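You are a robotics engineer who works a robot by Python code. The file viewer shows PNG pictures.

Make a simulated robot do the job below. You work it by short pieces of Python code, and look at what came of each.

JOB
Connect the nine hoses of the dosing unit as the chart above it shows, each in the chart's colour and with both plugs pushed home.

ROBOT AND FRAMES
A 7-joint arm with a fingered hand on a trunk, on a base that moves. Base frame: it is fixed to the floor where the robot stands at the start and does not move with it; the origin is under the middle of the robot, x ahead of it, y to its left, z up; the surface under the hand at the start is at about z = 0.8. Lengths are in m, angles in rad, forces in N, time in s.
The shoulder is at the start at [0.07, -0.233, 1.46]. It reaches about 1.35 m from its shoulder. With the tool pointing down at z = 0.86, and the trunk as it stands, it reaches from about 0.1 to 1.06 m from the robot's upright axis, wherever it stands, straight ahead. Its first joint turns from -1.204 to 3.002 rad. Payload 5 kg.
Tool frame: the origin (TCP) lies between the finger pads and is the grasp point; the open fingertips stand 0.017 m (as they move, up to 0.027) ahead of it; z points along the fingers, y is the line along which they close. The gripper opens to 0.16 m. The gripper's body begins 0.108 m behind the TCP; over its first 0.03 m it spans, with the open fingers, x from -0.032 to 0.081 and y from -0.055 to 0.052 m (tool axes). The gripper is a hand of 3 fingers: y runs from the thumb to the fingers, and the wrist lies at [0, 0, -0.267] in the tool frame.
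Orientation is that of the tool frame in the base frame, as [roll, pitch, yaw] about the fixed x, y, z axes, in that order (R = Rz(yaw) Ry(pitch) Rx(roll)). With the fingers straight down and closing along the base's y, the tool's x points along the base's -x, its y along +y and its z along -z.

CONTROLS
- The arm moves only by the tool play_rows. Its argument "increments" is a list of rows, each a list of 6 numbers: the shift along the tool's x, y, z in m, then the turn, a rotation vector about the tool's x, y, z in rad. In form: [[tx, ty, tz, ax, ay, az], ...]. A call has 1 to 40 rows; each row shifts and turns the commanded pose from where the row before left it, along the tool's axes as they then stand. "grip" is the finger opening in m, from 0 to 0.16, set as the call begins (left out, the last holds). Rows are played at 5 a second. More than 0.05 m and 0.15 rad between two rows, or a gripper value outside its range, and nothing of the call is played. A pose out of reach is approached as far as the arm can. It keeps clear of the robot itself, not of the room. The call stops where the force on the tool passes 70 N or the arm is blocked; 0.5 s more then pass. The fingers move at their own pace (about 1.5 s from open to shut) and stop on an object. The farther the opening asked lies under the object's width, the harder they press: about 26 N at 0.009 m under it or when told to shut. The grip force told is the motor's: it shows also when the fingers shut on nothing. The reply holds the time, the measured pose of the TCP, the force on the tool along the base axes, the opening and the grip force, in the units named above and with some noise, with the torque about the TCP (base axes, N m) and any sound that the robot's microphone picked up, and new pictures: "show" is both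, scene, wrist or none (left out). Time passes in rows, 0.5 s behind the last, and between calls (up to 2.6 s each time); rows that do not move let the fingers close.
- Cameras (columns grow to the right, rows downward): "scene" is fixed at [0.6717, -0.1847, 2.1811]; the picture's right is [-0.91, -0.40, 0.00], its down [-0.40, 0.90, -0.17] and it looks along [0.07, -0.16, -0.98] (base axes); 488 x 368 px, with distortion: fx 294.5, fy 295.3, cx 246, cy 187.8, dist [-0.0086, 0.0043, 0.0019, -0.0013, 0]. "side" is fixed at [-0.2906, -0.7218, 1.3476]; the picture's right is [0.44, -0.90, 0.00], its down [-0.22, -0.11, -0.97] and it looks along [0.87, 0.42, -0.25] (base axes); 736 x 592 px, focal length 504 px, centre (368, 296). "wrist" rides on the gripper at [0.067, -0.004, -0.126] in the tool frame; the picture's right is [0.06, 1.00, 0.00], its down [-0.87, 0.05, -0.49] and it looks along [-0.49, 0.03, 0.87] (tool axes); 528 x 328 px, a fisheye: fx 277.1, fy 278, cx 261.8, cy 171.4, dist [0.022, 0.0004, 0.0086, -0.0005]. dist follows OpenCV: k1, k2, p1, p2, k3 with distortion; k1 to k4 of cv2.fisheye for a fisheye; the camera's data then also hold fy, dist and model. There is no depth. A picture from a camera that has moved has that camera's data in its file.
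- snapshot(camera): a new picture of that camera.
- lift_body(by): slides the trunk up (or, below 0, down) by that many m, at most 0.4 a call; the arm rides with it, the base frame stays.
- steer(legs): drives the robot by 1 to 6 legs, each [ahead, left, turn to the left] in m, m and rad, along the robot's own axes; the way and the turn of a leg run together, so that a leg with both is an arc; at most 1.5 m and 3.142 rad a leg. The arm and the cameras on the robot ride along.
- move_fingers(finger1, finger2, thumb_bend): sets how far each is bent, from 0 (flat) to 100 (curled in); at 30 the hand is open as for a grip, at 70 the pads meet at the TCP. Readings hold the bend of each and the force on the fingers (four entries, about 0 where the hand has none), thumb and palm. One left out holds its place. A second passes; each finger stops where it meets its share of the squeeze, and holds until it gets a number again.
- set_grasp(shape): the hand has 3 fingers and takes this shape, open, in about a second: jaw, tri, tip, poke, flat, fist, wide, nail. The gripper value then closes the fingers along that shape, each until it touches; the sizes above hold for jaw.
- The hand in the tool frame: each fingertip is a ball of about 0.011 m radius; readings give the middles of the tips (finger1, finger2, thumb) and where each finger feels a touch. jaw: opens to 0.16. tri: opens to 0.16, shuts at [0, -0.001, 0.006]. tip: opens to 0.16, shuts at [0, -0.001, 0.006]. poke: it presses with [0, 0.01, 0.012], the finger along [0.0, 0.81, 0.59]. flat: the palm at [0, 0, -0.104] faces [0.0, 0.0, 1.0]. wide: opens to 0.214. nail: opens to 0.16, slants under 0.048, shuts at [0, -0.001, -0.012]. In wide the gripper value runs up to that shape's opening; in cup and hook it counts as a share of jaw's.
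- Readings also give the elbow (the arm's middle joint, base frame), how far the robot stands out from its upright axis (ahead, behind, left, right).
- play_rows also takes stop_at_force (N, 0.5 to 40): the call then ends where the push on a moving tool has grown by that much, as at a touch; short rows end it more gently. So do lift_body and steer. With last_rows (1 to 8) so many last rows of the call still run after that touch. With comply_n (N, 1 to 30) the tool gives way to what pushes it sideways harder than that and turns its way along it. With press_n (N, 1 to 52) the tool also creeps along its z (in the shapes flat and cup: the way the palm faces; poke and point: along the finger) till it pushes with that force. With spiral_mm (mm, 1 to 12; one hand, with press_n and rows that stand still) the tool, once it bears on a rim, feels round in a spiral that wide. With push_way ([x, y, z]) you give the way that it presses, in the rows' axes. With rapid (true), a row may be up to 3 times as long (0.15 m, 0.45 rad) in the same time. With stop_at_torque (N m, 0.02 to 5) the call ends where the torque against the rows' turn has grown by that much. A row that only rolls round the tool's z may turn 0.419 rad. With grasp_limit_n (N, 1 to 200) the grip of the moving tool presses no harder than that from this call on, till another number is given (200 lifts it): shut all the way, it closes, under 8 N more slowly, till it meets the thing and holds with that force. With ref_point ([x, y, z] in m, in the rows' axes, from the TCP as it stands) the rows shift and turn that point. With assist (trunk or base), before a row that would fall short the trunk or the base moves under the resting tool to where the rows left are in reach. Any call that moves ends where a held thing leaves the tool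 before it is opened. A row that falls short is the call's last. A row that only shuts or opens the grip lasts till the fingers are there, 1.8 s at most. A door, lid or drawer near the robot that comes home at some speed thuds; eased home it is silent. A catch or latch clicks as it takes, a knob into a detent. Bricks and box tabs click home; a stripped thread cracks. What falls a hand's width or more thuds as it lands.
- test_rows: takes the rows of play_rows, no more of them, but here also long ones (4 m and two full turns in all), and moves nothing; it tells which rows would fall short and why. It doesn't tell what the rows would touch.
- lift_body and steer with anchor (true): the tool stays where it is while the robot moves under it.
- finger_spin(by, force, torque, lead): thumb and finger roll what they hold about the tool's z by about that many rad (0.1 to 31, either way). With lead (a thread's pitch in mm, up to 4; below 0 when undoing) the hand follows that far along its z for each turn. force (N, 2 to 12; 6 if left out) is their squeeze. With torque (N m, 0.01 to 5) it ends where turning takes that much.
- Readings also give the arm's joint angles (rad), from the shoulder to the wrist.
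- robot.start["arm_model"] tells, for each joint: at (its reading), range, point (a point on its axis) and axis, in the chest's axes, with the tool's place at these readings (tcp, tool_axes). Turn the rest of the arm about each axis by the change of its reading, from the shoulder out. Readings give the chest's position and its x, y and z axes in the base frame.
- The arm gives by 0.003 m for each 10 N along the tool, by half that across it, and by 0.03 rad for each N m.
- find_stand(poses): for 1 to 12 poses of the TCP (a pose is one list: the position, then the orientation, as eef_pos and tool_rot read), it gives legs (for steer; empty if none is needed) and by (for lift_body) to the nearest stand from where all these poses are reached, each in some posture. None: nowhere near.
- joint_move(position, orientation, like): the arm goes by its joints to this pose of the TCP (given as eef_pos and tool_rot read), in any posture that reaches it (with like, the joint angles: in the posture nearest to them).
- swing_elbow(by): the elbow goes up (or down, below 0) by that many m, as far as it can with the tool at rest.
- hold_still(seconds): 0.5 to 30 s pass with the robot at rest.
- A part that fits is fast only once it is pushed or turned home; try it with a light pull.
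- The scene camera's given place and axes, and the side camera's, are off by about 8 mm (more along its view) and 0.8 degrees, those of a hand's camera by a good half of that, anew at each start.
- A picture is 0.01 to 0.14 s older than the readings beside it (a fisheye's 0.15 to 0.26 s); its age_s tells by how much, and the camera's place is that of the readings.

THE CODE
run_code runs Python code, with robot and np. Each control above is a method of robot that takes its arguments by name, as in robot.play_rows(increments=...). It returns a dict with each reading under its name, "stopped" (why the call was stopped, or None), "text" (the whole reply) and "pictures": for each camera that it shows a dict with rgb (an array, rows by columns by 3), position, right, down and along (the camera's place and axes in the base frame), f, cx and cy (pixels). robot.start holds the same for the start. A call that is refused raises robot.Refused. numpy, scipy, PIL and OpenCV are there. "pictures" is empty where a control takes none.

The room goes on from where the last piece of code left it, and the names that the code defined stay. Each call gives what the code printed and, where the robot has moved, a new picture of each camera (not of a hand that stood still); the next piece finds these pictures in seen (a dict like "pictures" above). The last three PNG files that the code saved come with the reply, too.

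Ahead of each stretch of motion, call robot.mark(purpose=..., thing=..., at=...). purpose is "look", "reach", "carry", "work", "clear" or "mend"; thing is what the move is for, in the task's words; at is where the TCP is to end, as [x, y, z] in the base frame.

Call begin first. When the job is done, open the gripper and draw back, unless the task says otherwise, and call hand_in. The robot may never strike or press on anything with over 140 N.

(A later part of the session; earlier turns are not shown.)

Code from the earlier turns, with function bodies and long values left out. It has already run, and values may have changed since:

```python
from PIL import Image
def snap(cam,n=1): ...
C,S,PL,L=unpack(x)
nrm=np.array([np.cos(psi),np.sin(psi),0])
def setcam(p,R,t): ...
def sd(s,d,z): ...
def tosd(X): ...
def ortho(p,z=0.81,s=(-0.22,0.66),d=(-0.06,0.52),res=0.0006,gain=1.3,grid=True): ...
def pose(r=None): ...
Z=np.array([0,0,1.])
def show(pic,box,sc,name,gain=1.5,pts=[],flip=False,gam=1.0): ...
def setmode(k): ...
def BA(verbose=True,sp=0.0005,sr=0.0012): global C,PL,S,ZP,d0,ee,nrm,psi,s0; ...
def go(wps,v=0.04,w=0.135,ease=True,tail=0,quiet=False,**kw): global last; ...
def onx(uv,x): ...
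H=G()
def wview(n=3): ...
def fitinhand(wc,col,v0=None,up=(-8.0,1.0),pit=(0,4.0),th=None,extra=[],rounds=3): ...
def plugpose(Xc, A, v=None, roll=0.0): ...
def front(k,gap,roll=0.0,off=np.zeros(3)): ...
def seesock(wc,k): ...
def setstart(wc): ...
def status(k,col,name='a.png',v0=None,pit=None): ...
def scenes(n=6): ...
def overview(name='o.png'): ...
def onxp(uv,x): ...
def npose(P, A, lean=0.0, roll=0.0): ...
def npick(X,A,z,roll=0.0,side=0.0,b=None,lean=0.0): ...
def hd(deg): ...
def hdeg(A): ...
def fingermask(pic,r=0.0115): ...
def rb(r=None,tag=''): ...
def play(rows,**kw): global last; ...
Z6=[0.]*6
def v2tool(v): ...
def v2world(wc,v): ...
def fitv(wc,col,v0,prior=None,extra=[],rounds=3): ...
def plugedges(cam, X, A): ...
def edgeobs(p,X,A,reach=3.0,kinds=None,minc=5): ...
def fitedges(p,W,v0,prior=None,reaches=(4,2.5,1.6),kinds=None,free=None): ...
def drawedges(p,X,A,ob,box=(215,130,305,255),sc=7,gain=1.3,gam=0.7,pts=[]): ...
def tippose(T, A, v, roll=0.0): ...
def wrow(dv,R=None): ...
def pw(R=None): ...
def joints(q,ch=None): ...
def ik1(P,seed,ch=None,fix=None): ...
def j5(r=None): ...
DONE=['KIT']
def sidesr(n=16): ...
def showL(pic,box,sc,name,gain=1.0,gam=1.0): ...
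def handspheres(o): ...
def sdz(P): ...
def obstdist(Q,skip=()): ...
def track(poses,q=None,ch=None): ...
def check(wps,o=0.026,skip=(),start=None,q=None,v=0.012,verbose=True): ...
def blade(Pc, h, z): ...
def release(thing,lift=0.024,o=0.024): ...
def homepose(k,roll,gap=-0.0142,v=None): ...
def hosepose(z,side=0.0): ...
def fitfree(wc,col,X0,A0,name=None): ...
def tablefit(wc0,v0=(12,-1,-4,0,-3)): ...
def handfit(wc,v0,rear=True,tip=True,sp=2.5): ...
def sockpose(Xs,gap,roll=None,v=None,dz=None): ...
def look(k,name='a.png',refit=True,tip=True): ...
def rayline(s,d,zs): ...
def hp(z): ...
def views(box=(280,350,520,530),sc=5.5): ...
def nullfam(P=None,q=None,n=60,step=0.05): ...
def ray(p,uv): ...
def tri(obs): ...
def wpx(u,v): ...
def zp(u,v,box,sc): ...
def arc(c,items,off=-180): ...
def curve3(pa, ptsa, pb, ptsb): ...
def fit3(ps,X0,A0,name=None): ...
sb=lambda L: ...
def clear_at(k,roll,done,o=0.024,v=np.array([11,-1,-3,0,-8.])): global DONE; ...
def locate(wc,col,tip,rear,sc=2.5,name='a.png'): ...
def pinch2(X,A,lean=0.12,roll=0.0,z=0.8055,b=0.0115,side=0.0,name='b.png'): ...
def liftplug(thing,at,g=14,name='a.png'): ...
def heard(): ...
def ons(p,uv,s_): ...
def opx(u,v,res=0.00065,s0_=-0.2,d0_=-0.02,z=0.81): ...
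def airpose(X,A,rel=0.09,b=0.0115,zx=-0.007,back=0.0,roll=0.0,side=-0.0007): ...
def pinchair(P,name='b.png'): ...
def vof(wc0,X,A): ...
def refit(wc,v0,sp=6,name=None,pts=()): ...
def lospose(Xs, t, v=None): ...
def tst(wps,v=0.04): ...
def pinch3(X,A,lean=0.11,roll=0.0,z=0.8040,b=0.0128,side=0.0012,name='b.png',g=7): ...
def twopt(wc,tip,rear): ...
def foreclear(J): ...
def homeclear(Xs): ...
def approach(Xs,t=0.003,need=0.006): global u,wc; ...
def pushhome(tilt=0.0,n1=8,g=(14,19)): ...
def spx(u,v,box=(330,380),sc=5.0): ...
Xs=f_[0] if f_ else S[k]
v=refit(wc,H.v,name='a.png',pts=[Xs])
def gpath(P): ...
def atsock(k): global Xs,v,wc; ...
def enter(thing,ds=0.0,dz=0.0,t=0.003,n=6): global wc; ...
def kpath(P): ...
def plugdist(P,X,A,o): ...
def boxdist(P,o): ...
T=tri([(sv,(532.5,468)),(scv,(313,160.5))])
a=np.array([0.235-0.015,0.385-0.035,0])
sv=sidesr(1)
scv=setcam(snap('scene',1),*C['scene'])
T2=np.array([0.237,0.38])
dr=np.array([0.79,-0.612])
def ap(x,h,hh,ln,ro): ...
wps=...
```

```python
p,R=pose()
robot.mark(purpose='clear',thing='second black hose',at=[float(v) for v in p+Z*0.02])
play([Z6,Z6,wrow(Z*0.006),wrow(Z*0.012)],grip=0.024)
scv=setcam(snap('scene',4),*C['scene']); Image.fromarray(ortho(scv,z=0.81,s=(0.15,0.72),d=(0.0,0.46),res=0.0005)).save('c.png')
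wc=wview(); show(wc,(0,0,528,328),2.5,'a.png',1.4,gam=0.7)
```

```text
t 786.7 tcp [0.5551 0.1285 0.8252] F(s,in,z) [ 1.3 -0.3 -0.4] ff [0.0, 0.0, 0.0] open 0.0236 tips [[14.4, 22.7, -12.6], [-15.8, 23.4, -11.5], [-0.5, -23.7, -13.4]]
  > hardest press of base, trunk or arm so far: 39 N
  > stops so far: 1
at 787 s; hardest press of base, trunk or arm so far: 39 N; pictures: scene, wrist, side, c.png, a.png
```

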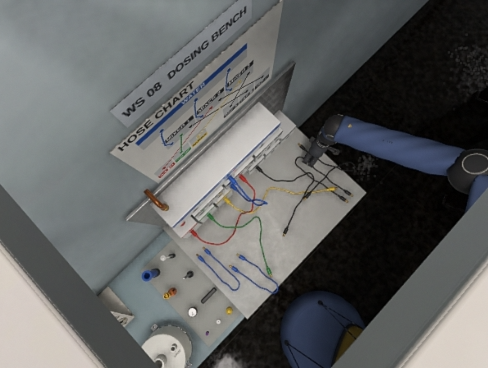

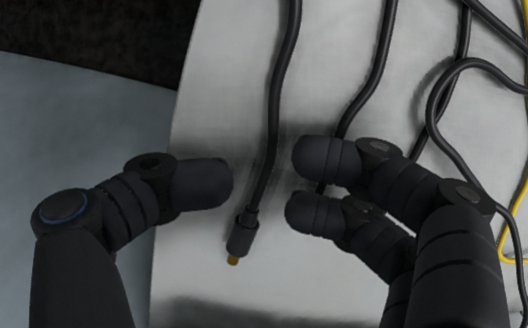

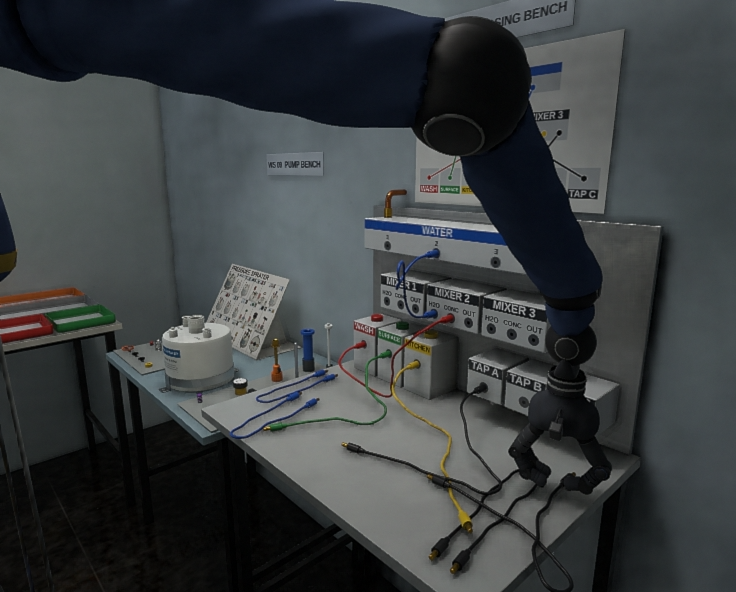

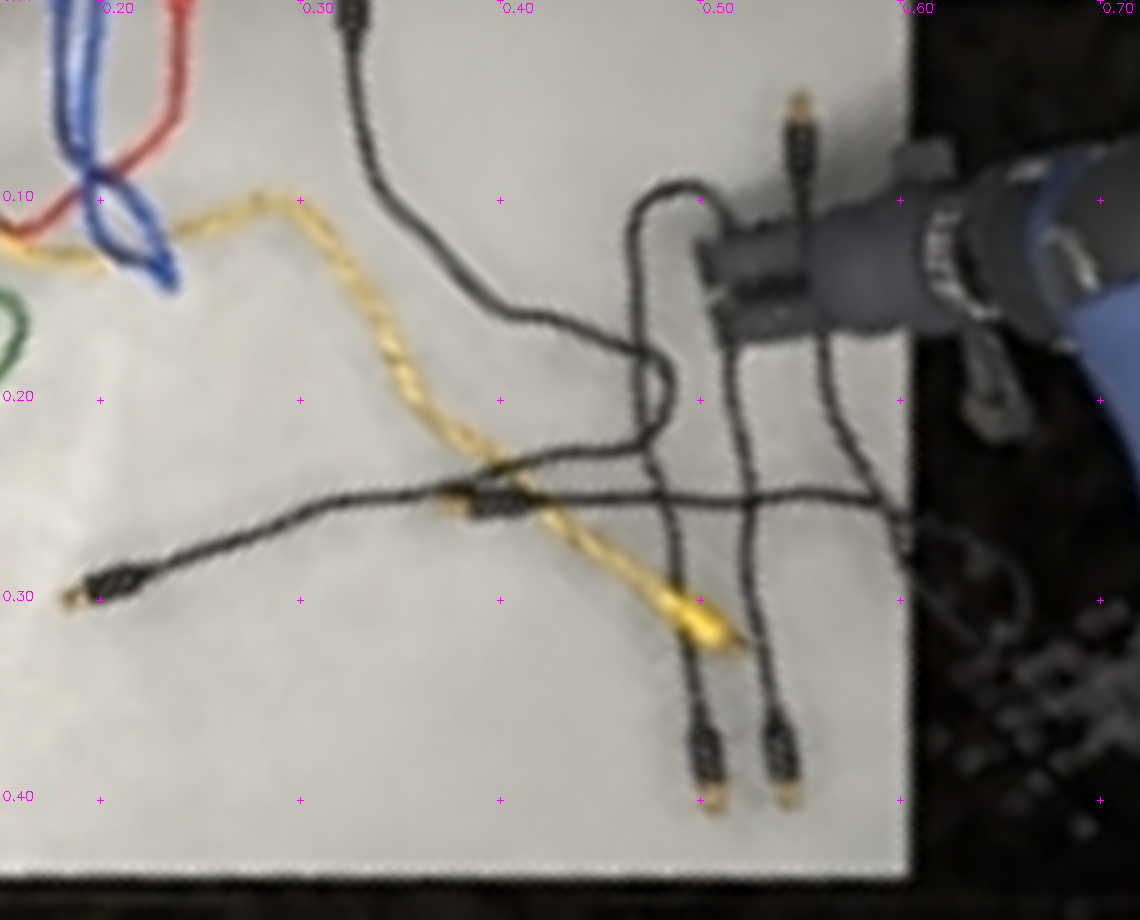

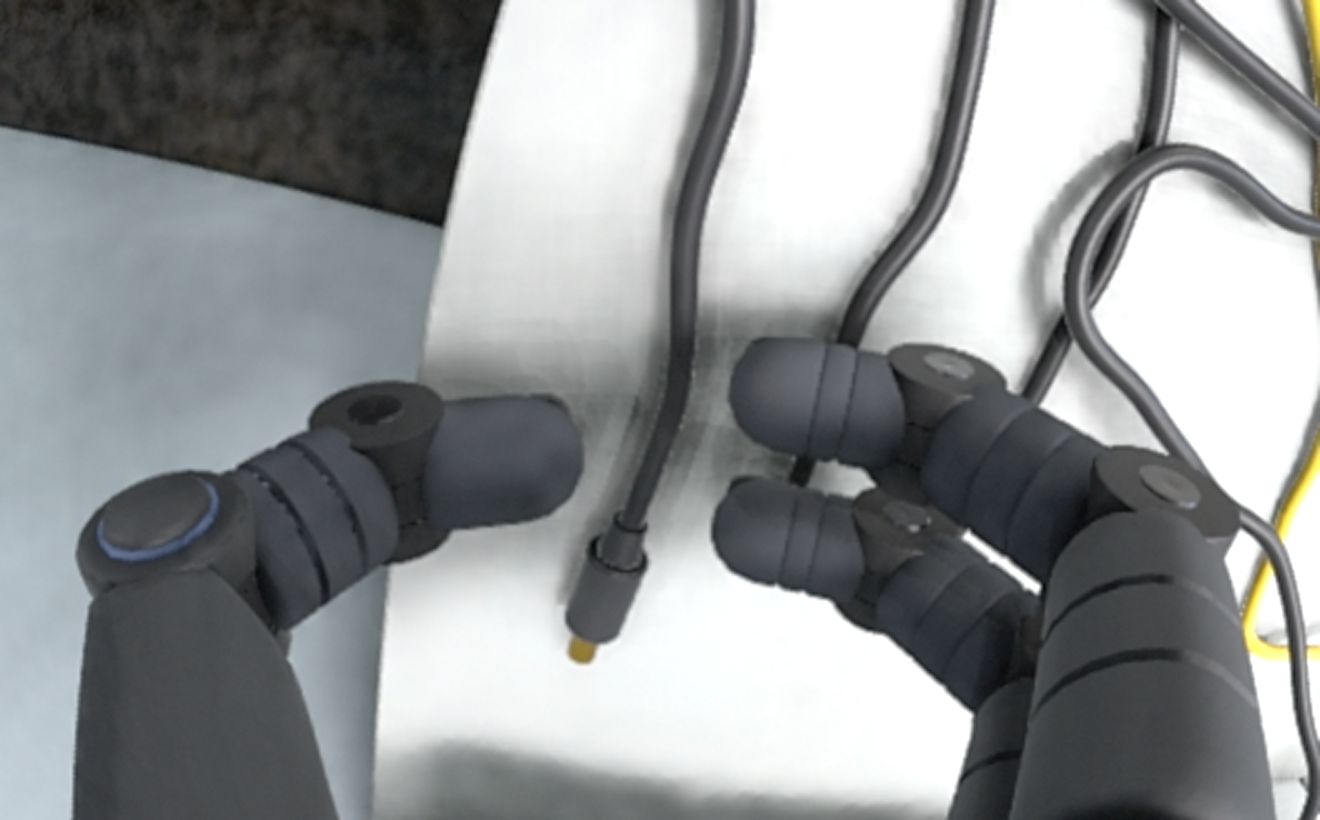

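```python
X,A=locate(wc,'K',(580,662),(630,518),name=None)
setstart(wc)
end=npick(X,A,0.832,b=0.0128,lean=0.11)
robot.mark(purpose='reach',thing='second black hose plug',at=[float(v) for v in end[0]-Z*0.028])
check([end,npick(X,A,0.804,b=0.0128,lean=0.11)])
go([end],v=0.02,w=0.1,tail=3)
wc=wview(); setmode('K'); X,A=fitfree(wc,'K',X,A,'a.png')
```

```text
fit [0.5464 0.0667 0.8085] -0.4 pitch 1.9 vs area fit [-0.6  0.3  0. ] -0.4 res 0.43 66 in tool [-62.2  -8.4  19.4]
7 steps; {'table': (3, 'rearf', 6)} q end [ 1.02  1.2  -1.65  1.06 -0.84  0.08  0.29] min margin j5 0.55 j5 [0.539 0.121 1.162]
 t 788.6 tcp [0.5474 0.0796 0.8309] F(s,in,z) [ 0.   0.1 -0.2] ff [0.1, 0.0, 0.0] open 0.0236 tips [[14.4, 22.7, -12.6], [-15.8, 23.4, -11.5], [-0.5, -23.7, -13.4]]
  > hardest press of base, trunk or arm so far: 39 N
  > stops so far: 1
fit [0.5494 0.0754 0.8085] 1.1 pitch 2.4 vs area fit [-0.5  0.3  0. ] -0.1 res 0.27 66 in tool [-1.9 -1.9 22.9]
at 789 s; hardest press of base, trunk or arm so far: 39 N; pictures: scene, wrist, side, a.png
```

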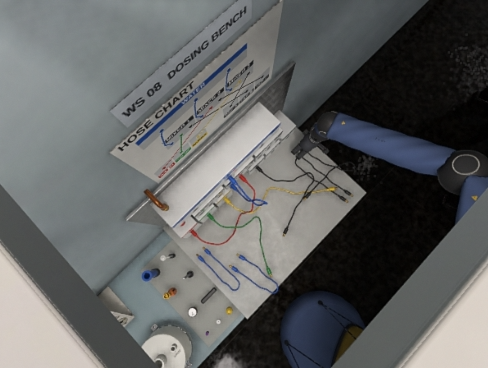

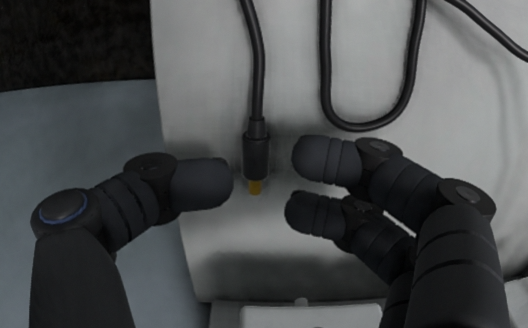

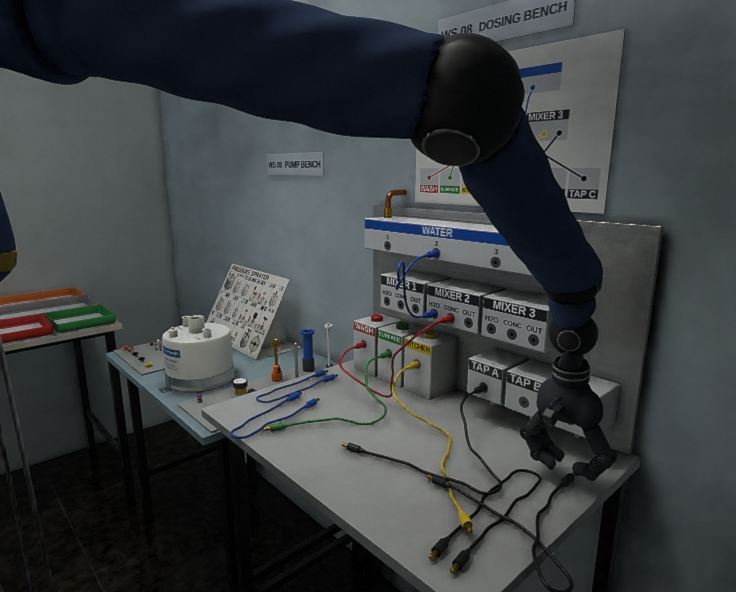

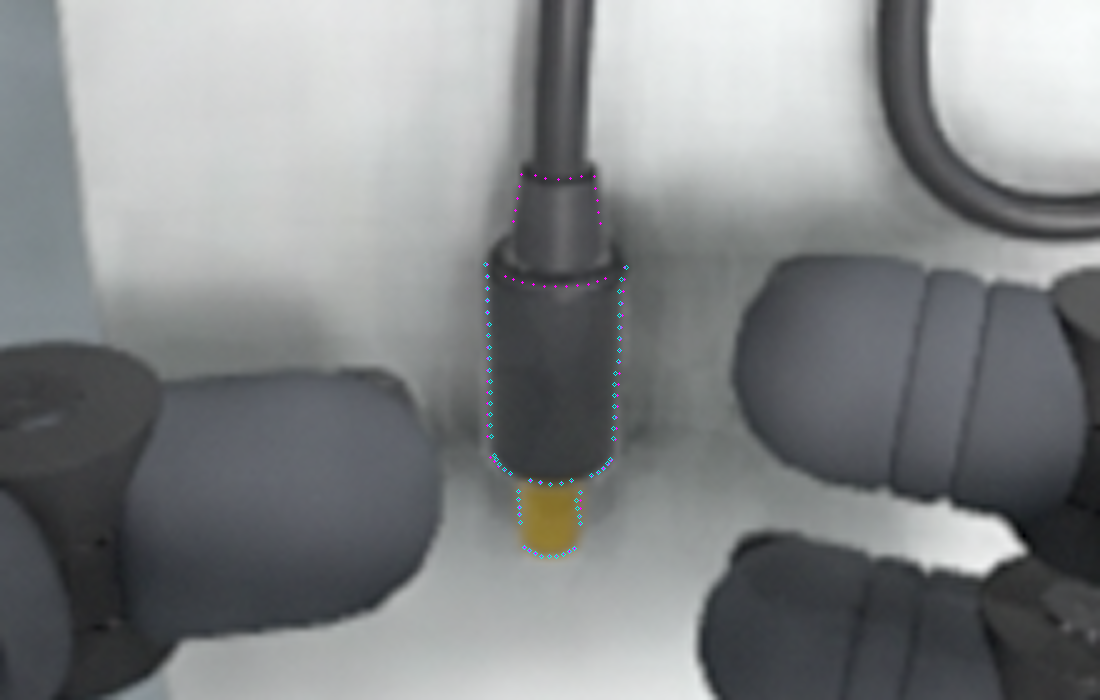

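```python
setstart(wc)
wc0=pinch3(X,A,lean=0.11,roll=0.02,z=0.8042,b=0.0126)
```

```text
t 790.2 tcp [0.5486 0.0865 0.803 ] F(s,in,z) [-0.7 -0.3 -0.3] ff [0.0, 0.1, 0.0] open 0.0234 tips [[14.4, 22.7, -12.6], [-15.8, 23.4, -11.5], [-0.5, -23.7, -13.4]]
  > hardest press of base, trunk or arm so far: 39 N
  > stops so far: 1
 t 792.1 tcp [0.5486 0.0867 0.8031] F(s,in,z) [-0.2 -0.1  0.5] ff [1.8, 1.8, 4.3] open 0.0056 tips [[15.3, 7.6, -12.3], [-14.6, 14.5, -12.4], [1.0, -17.9, -13.2]]
  > touch: [[0.0095, 0.0009, -0.0051], [-0.0197, 0.007, -0.0041], [-0.0009, -0.0088, -0.0057]]
  > hardest press of base, trunk or arm so far: 39 N
  > stops so far: 1
on bench v [11.4 -0.3 -3.9  4.8 -4.6] world pitch 2.2 res 0.15 42
at 792 s; hardest press of base, trunk or arm so far: 39 N; pictures: scene, wrist, side, b.png
```

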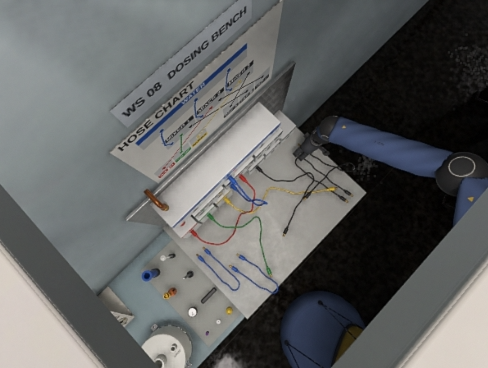

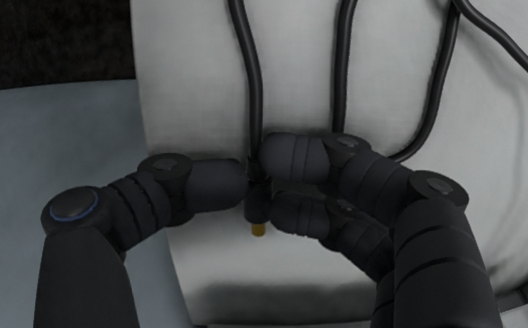

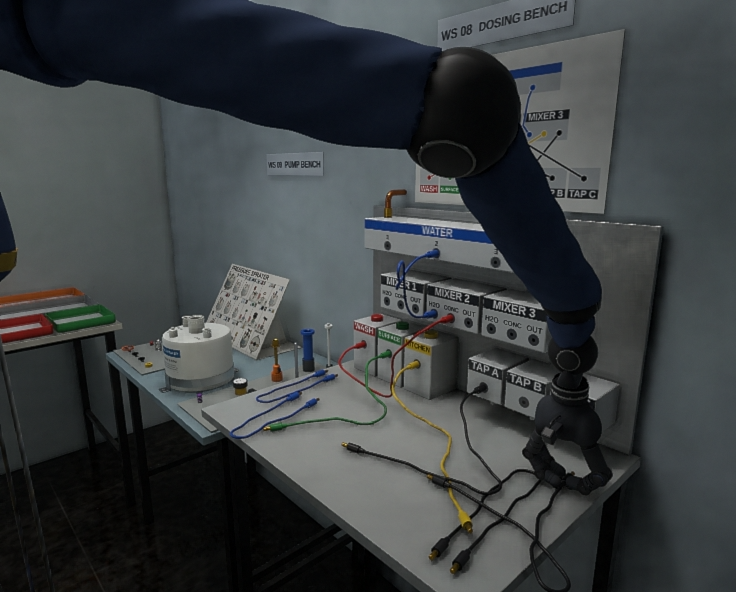

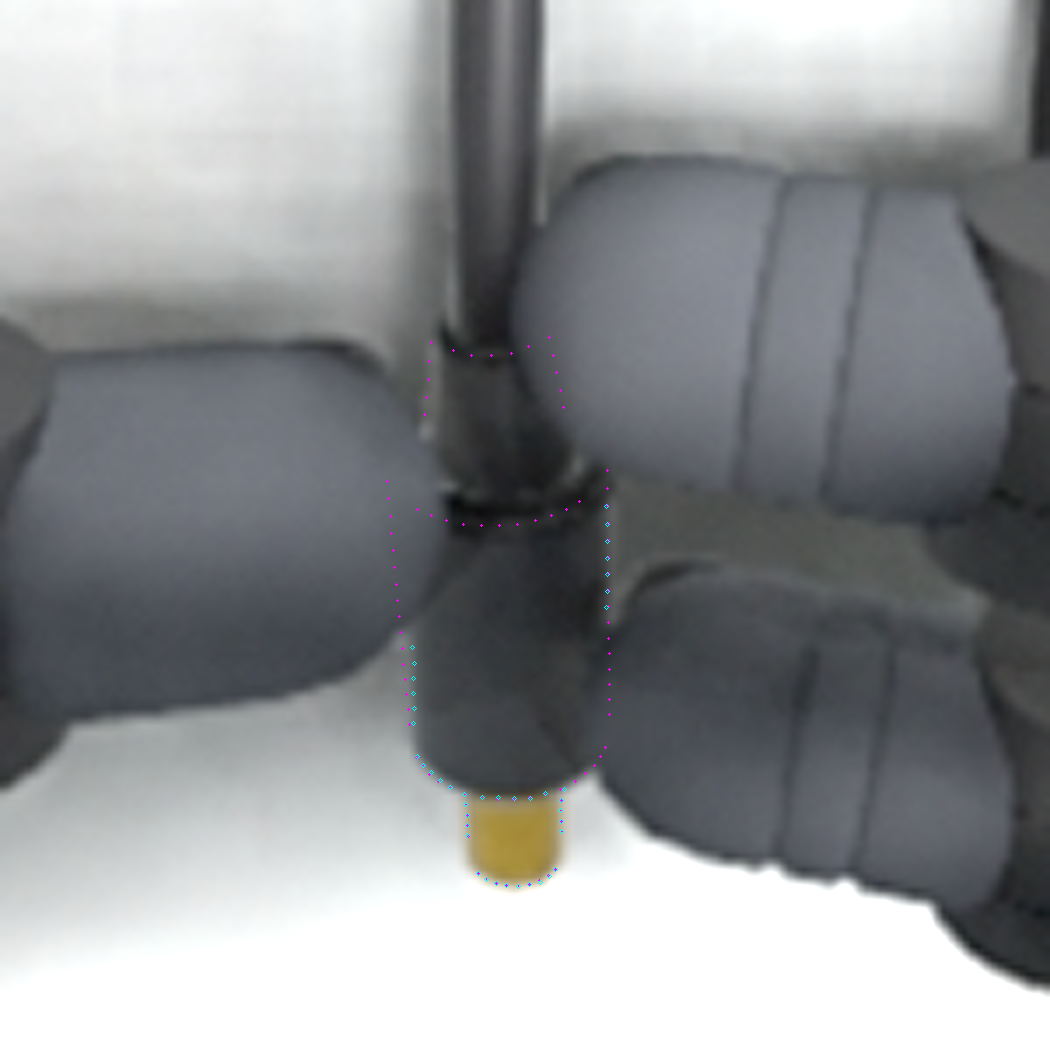

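```python
k='TC'; H.roll=0.08; H.dz=0.0
Pn=pose()
wps=[(Pn[0]+Z*0.03,Pn[1]),npose(sd(0.53,0.082,0.872),hd(-2),lean=0.11,roll=0.06),sockpose(S[k]-Z*0.003,0.026)]
print(tst(wps,0.03)); check(wps,o=0.016)
robot.mark(purpose='carry',thing='second black hose plug',at=[float(v) for v in sockpose(S[k],-0.0142)[0]])
go(wps,v=0.015,w=0.1,tail=4,grip=0.0,grasp_limit_n=11)
atsock(k)
```

```text
every row is in reach
9 steps; {'table': (14, 'thumb', 0)} q end [ 1.11  1.25 -1.61  1.14 -0.96  0.1   0.38] min margin j5 0.51 j5 [0.526 0.104 1.237]
 t 795.0 tcp [0.5088 0.0645 0.8807] F(s,in,z) [ 0.   0.  -0.1] ff [3.3, 3.6, 7.7] open 0.0032 tips [[15.0, 8.6, -11.5], [-15.1, 14.4, -11.9], [-0.2, -16.4, -12.4]]
  > touch: [[0.009, 0.0021, -0.0032], [-0.0201, 0.0076, -0.0028], [-0.0016, -0.0074, -0.0042]]
  > hardest press of base, trunk or arm so far: 39 N
  > stops so far: 1
ring (array([-1.1,  0. , -0.2]), array([12.06, 72.  ,  0.03]))
refit [11.4  0.2 -3.   2.  -2.6] score 35.2 {0: (10, 0.01), 1: (6, -0.13), 2: (5, 0.12), 3: (2, 0.64), 4: (10, 0.07), 5: (9, 0.04)}
home clear 0.059 elbow [0.2073, -0.5662, 1.4478] q [1.122, 1.255, -1.623, 1.154, -0.953, 0.093, 0.384]
at 795 s; hardest press of base, trunk or arm so far: 39 N; pictures: scene, wrist, side, a.png
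```

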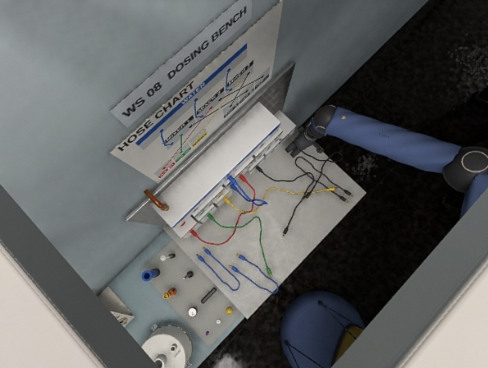

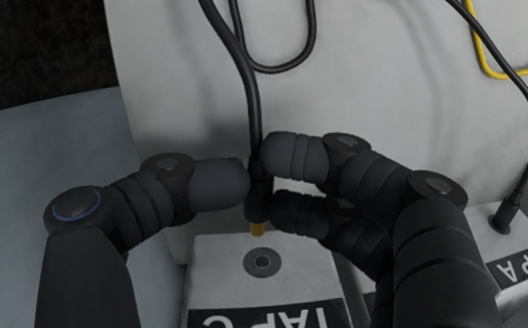

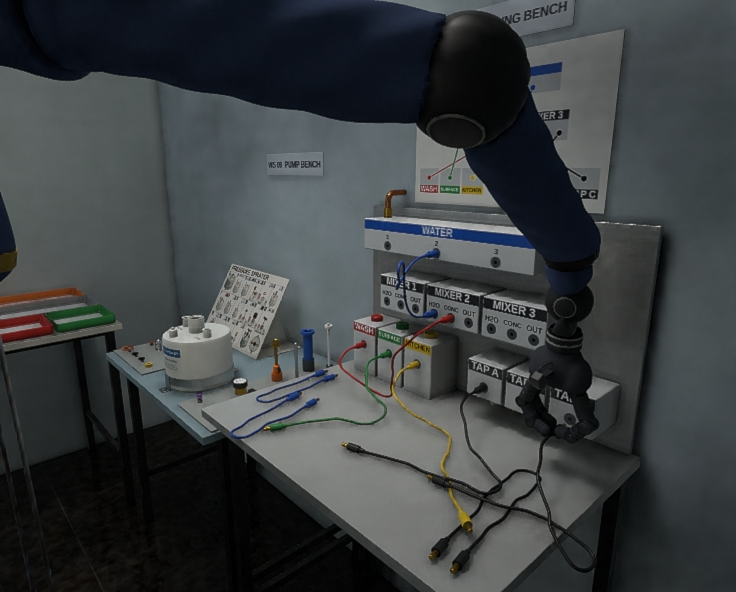

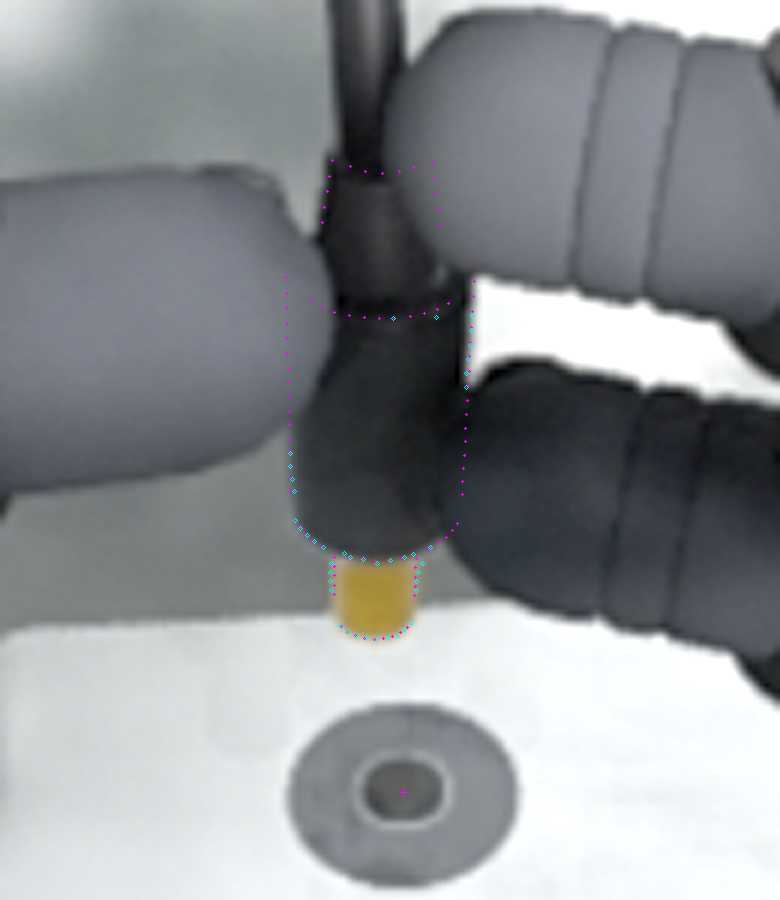

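```python
H.v=v.copy(); H.v[4]=-3.2
approach(Xs)
```

```text
forearm clearance at home 61 mm
 t 796.5 tcp [0.509  0.0397 0.8841] F(s,in,z) [-0.  -0.3 -0.1] ff [3.3, 3.5, 7.7] open 0.0032 tips [[15.3, 9.4, -10.7], [-15.1, 14.4, -11.9], [-0.2, -16.4, -12.4]]
  > touch: [[0.0092, 0.0013, -0.0032], [-0.0198, 0.0066, -0.0037], [-0.002, -0.0087, -0.0041]]
  > hardest press of base, trunk or arm so far: 39 N
  > stops so far: 1
tip-ring [-0.3  1.6  2.1] dir [0.4 2.5] home clear 0.061
at 797 s; hardest press of base, trunk or arm so far: 39 N; pictures: scene, wrist, side, a.png
```

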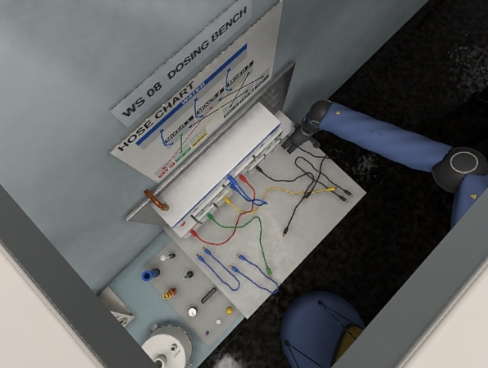

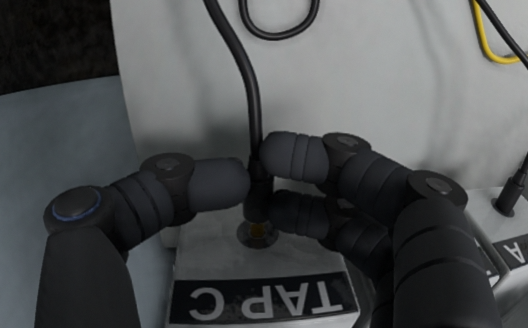

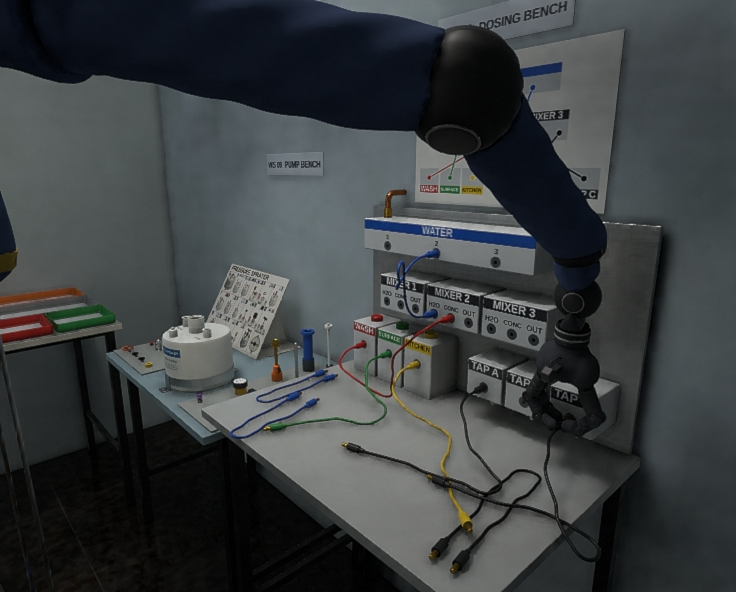

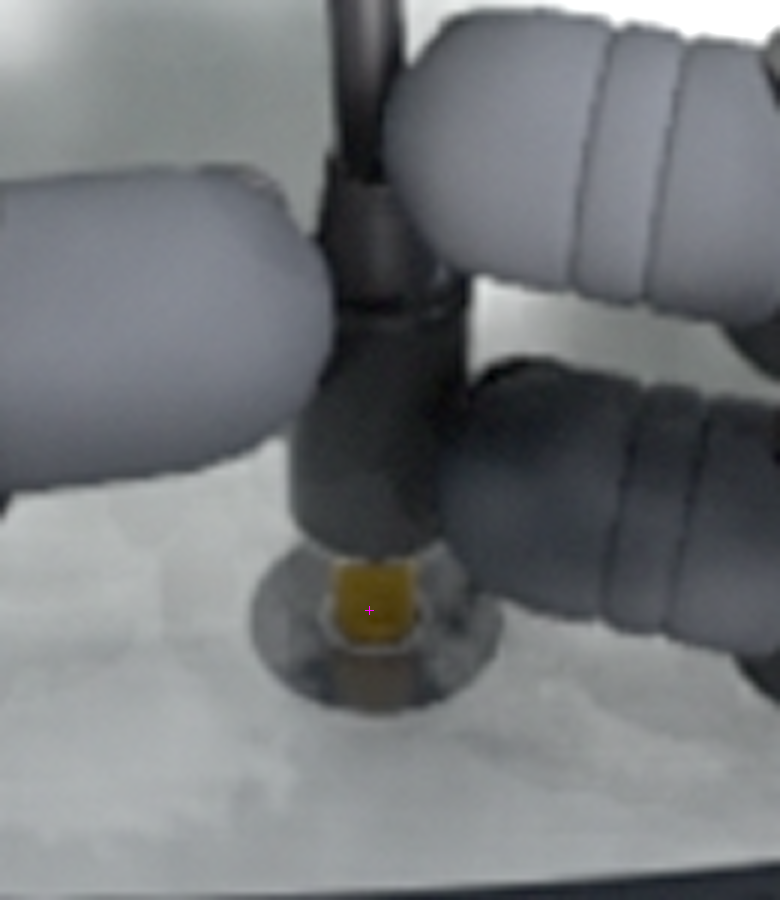

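```python
enter('second black hose plug into TAP C',t=0.002)
```

```text
t 798.2 tcp [0.5076 0.036  0.8839] F(s,in,z) [-0.3 -1.8  0.5] ff [4.0, 5.9, 10.9] open 0.0033 tips [[14.9, 7.6, -10.0], [-15.1, 14.4, -11.9], [-0.2, -16.4, -12.4]]
  > touch: [[0.0099, 0.0011, -0.0035], [-0.0197, 0.0075, -0.0032], [-0.0021, -0.0092, -0.0028]]
  > hardest press of base, trunk or arm so far: 39 N
  > stops so far: 1
home clear 0.061 j5 [0.522 0.077 1.242]
at 798 s; hardest press of base, trunk or arm so far: 39 N; pictures: scene, wrist, side, a.png
```

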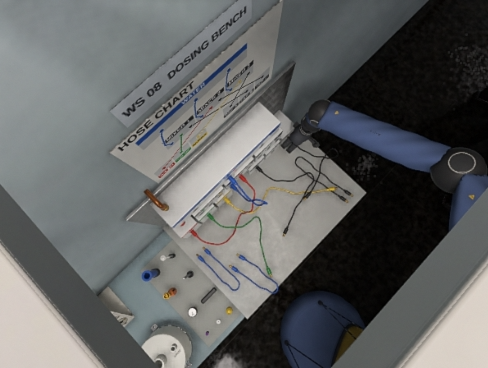

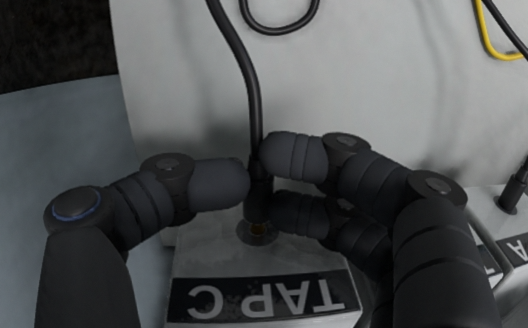

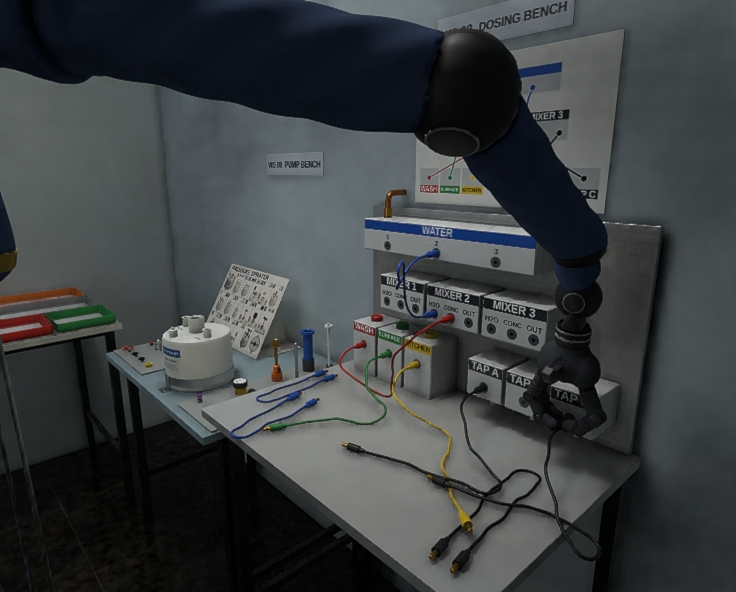

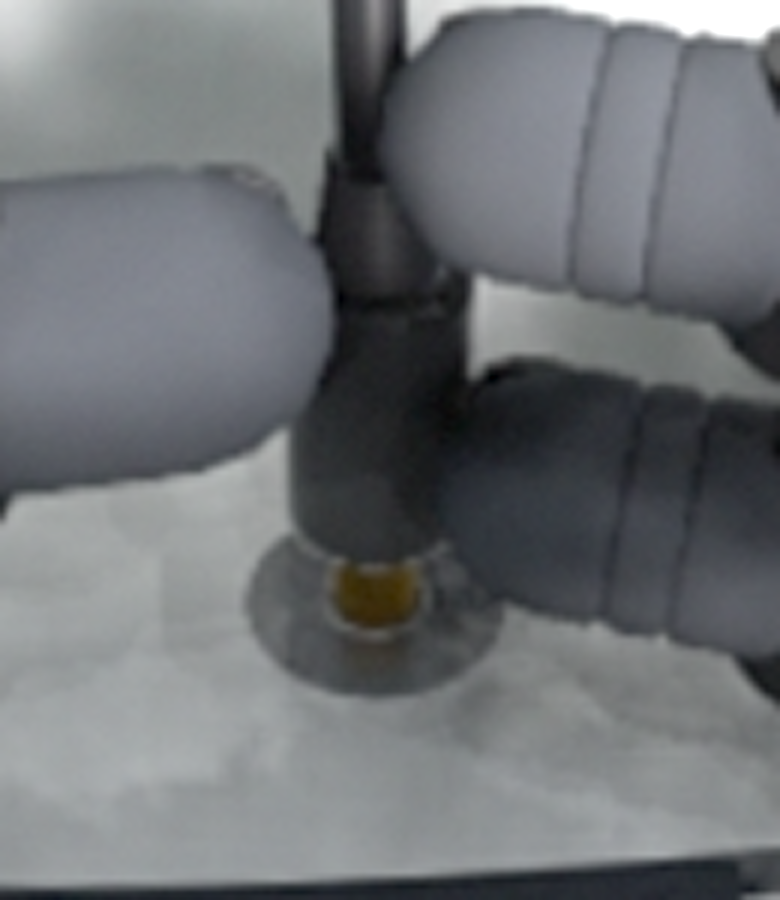

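```python
w=pushhome(tilt=0.01)
```

```text
t 800.0 tcp [0.5084 0.0301 0.8826] F(s,in,z) [-1.8 -7.   0.5] ff [6.3, 8.3, 14.2] open 0.0019 tips [[14.9, 7.6, -10.0], [-14.9, 14.0, -10.9], [-0.2, -16.4, -12.4]]
  > touch: [[0.0101, 0.0024, -0.0027], [-0.0197, 0.0064, -0.0023], [-0.002, -0.0079, -0.0031]]
  > hardest press of base, trunk or arm so far: 39 N
  > stops so far: 1
 t 802.7 tcp [0.5088 0.0255 0.8834] F(s,in,z) [ -1.8 -12.5   2.5] ff [11.0, 11.5, 19.4] open 0.0016 tips [[14.9, 7.6, -10.0], [-14.9, 14.0, -10.9], [1.0, -16.2, -11.1]]
  > touch: [[0.0101, 0.0019, -0.0029], [-0.0196, 0.0076, -0.0021], [-0.0019, -0.0083, -0.0033]]
  > heard: snap
  > hardest press of base, trunk or arm so far: 39 N
  > stops so far: 1
['heard: snap'] [0.524 0.071 1.24 ]
at 803 s; hardest press of base, trunk or arm so far: 39 N; pictures: scene, wrist, side, a.png
```

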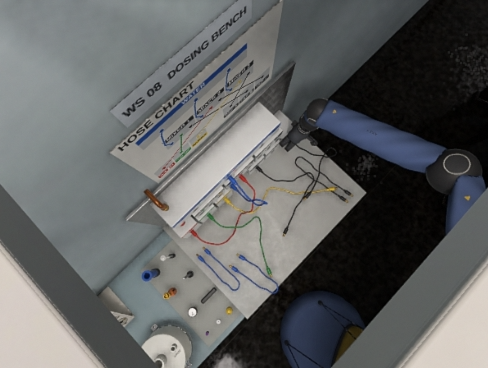

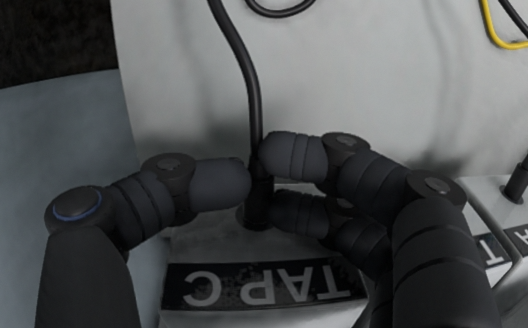

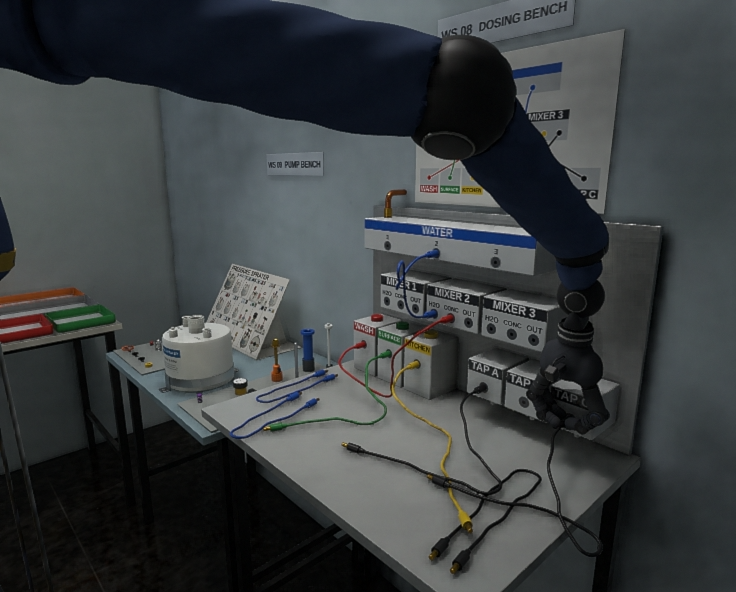

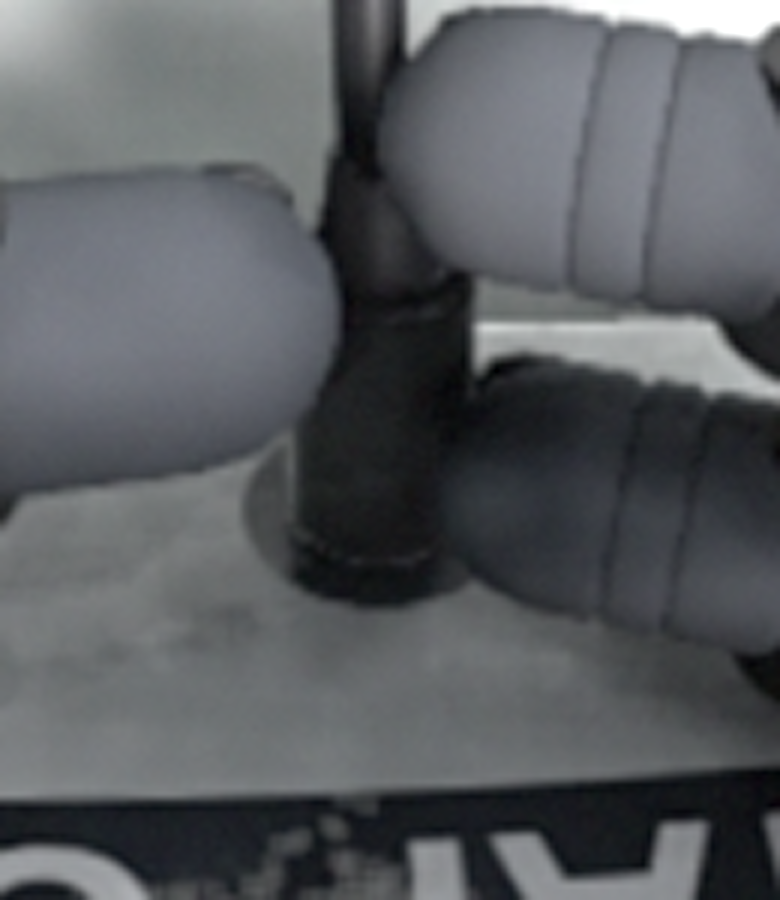

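```python
release('second black hose plug'); DONE.append('TC')
w=wview(); show(w,(220,130,300,230),9,'b.png',1.8,gam=0.6)
p,R=pose()
end=npick(sd(0.398,0.25,ZP),hd(90),0.848,b=0.03,lean=0.06)
wps=[(p-nrm*0.05+Z*0.012,R),npose(sd(0.47,0.18,0.905),hd(45),lean=0.08),end]
print(tst(wps)); check(wps)
robot.mark(purpose='reach',thing='second black hose, other plug',at=[float(v) for v in end[0]-Z*0.044])
go(wps,v=0.03,w=0.13,tail=3)
wc=wview(5); show(wc,(0,0,528,328),2.5,'a.png',1.3,gam=0.75)
```

```text
t 804.6 tcp [0.5099 0.029  0.9071] F(s,in,z) [0.4 0.1 0.5] ff [0.0, 0.1, 0.0] open 0.0259 tips [[15.3, 23.1, -12.8], [-14.7, 25.3, -11.1], [0.7, -23.8, -12.8]]
  > hardest press of base, trunk or arm so far: 39 N
  > stops so far: 1
every row is in reach
23 steps; {'taps': (12, 'frontf', 0), 'mixers': (23, 'frontf', 0)} q end [ 1.11  1.4  -1.76  1.63 -0.9  -0.07 -1.  ] min margin j5 0.46 j5 [0.455 0.247 1.208]
 t 808.8 tcp [0.4282 0.2504 0.8484] F(s,in,z) [-0.2  0.  -0.2] ff [0.1, 0.0, 0.0] open 0.0244 tips [[15.3, 23.1, -12.8], [-15.3, 22.8, -11.4], [0.7, -23.8, -12.8]]
  > hardest press of base, trunk or arm so far: 39 N
  > stops so far: 1
at 809 s; hardest press of base, trunk or arm so far: 39 N; pictures: scene, wrist, side, b.png, a.png
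```

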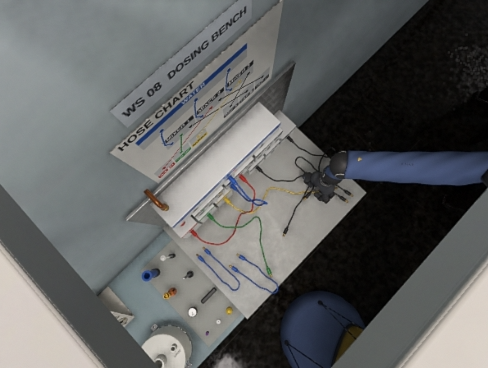

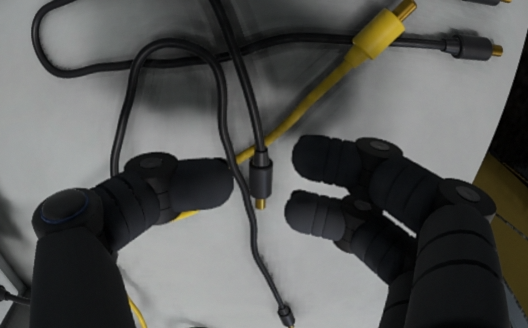

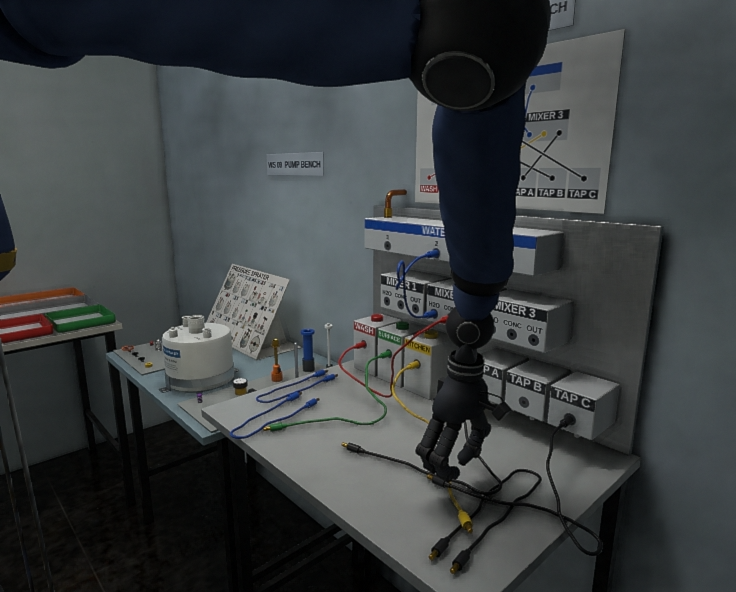

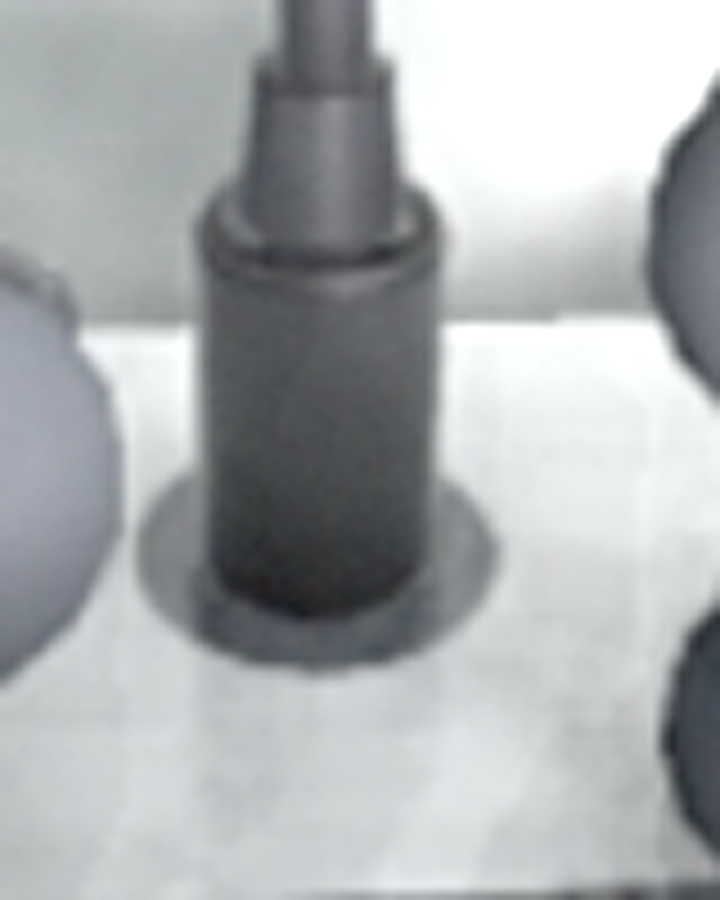

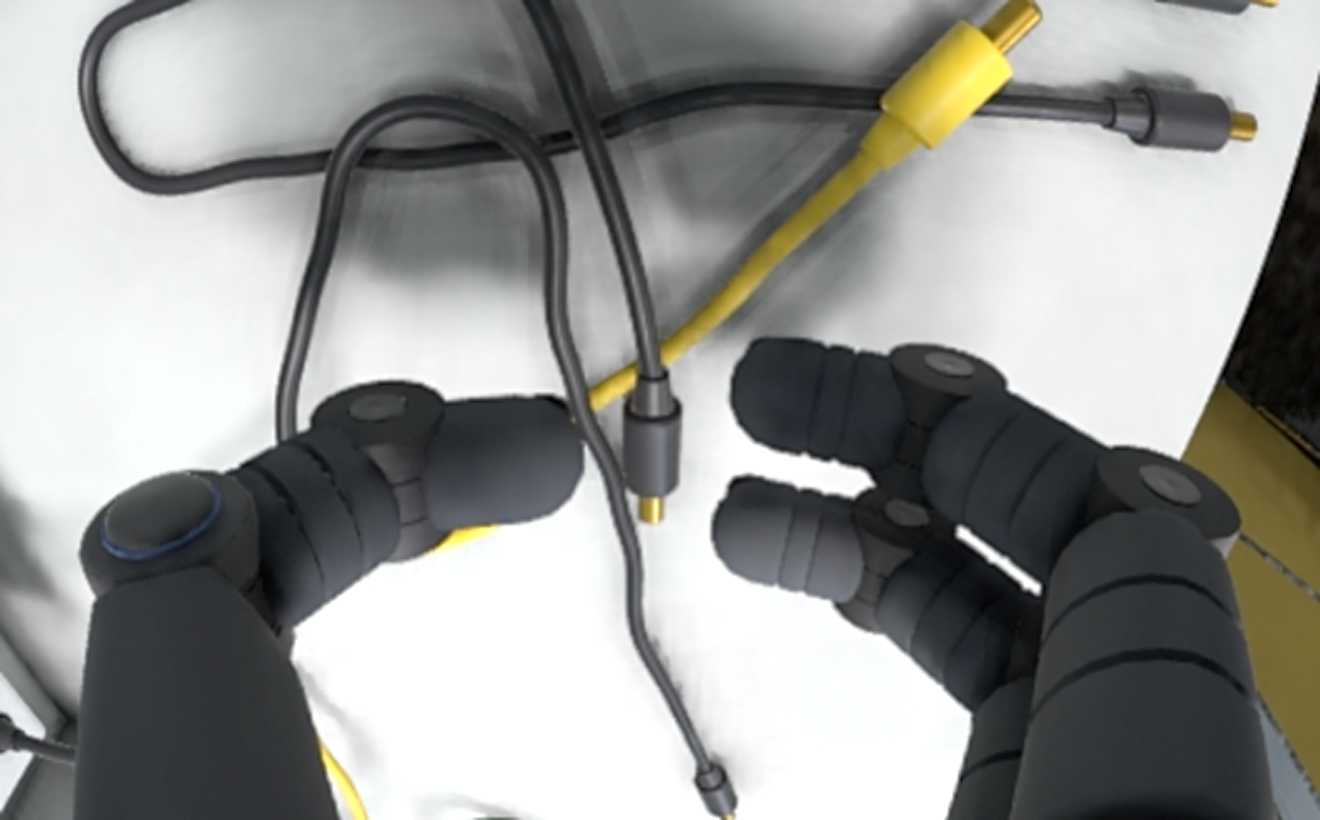

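```python
sv=sidesr(12); showL(sv,(420,455,600,565),7,'b.png',1.5,0.85)
```

```text
at 809 s; hardest press of base, trunk or arm so far: 39 N; pictures: b.png
```

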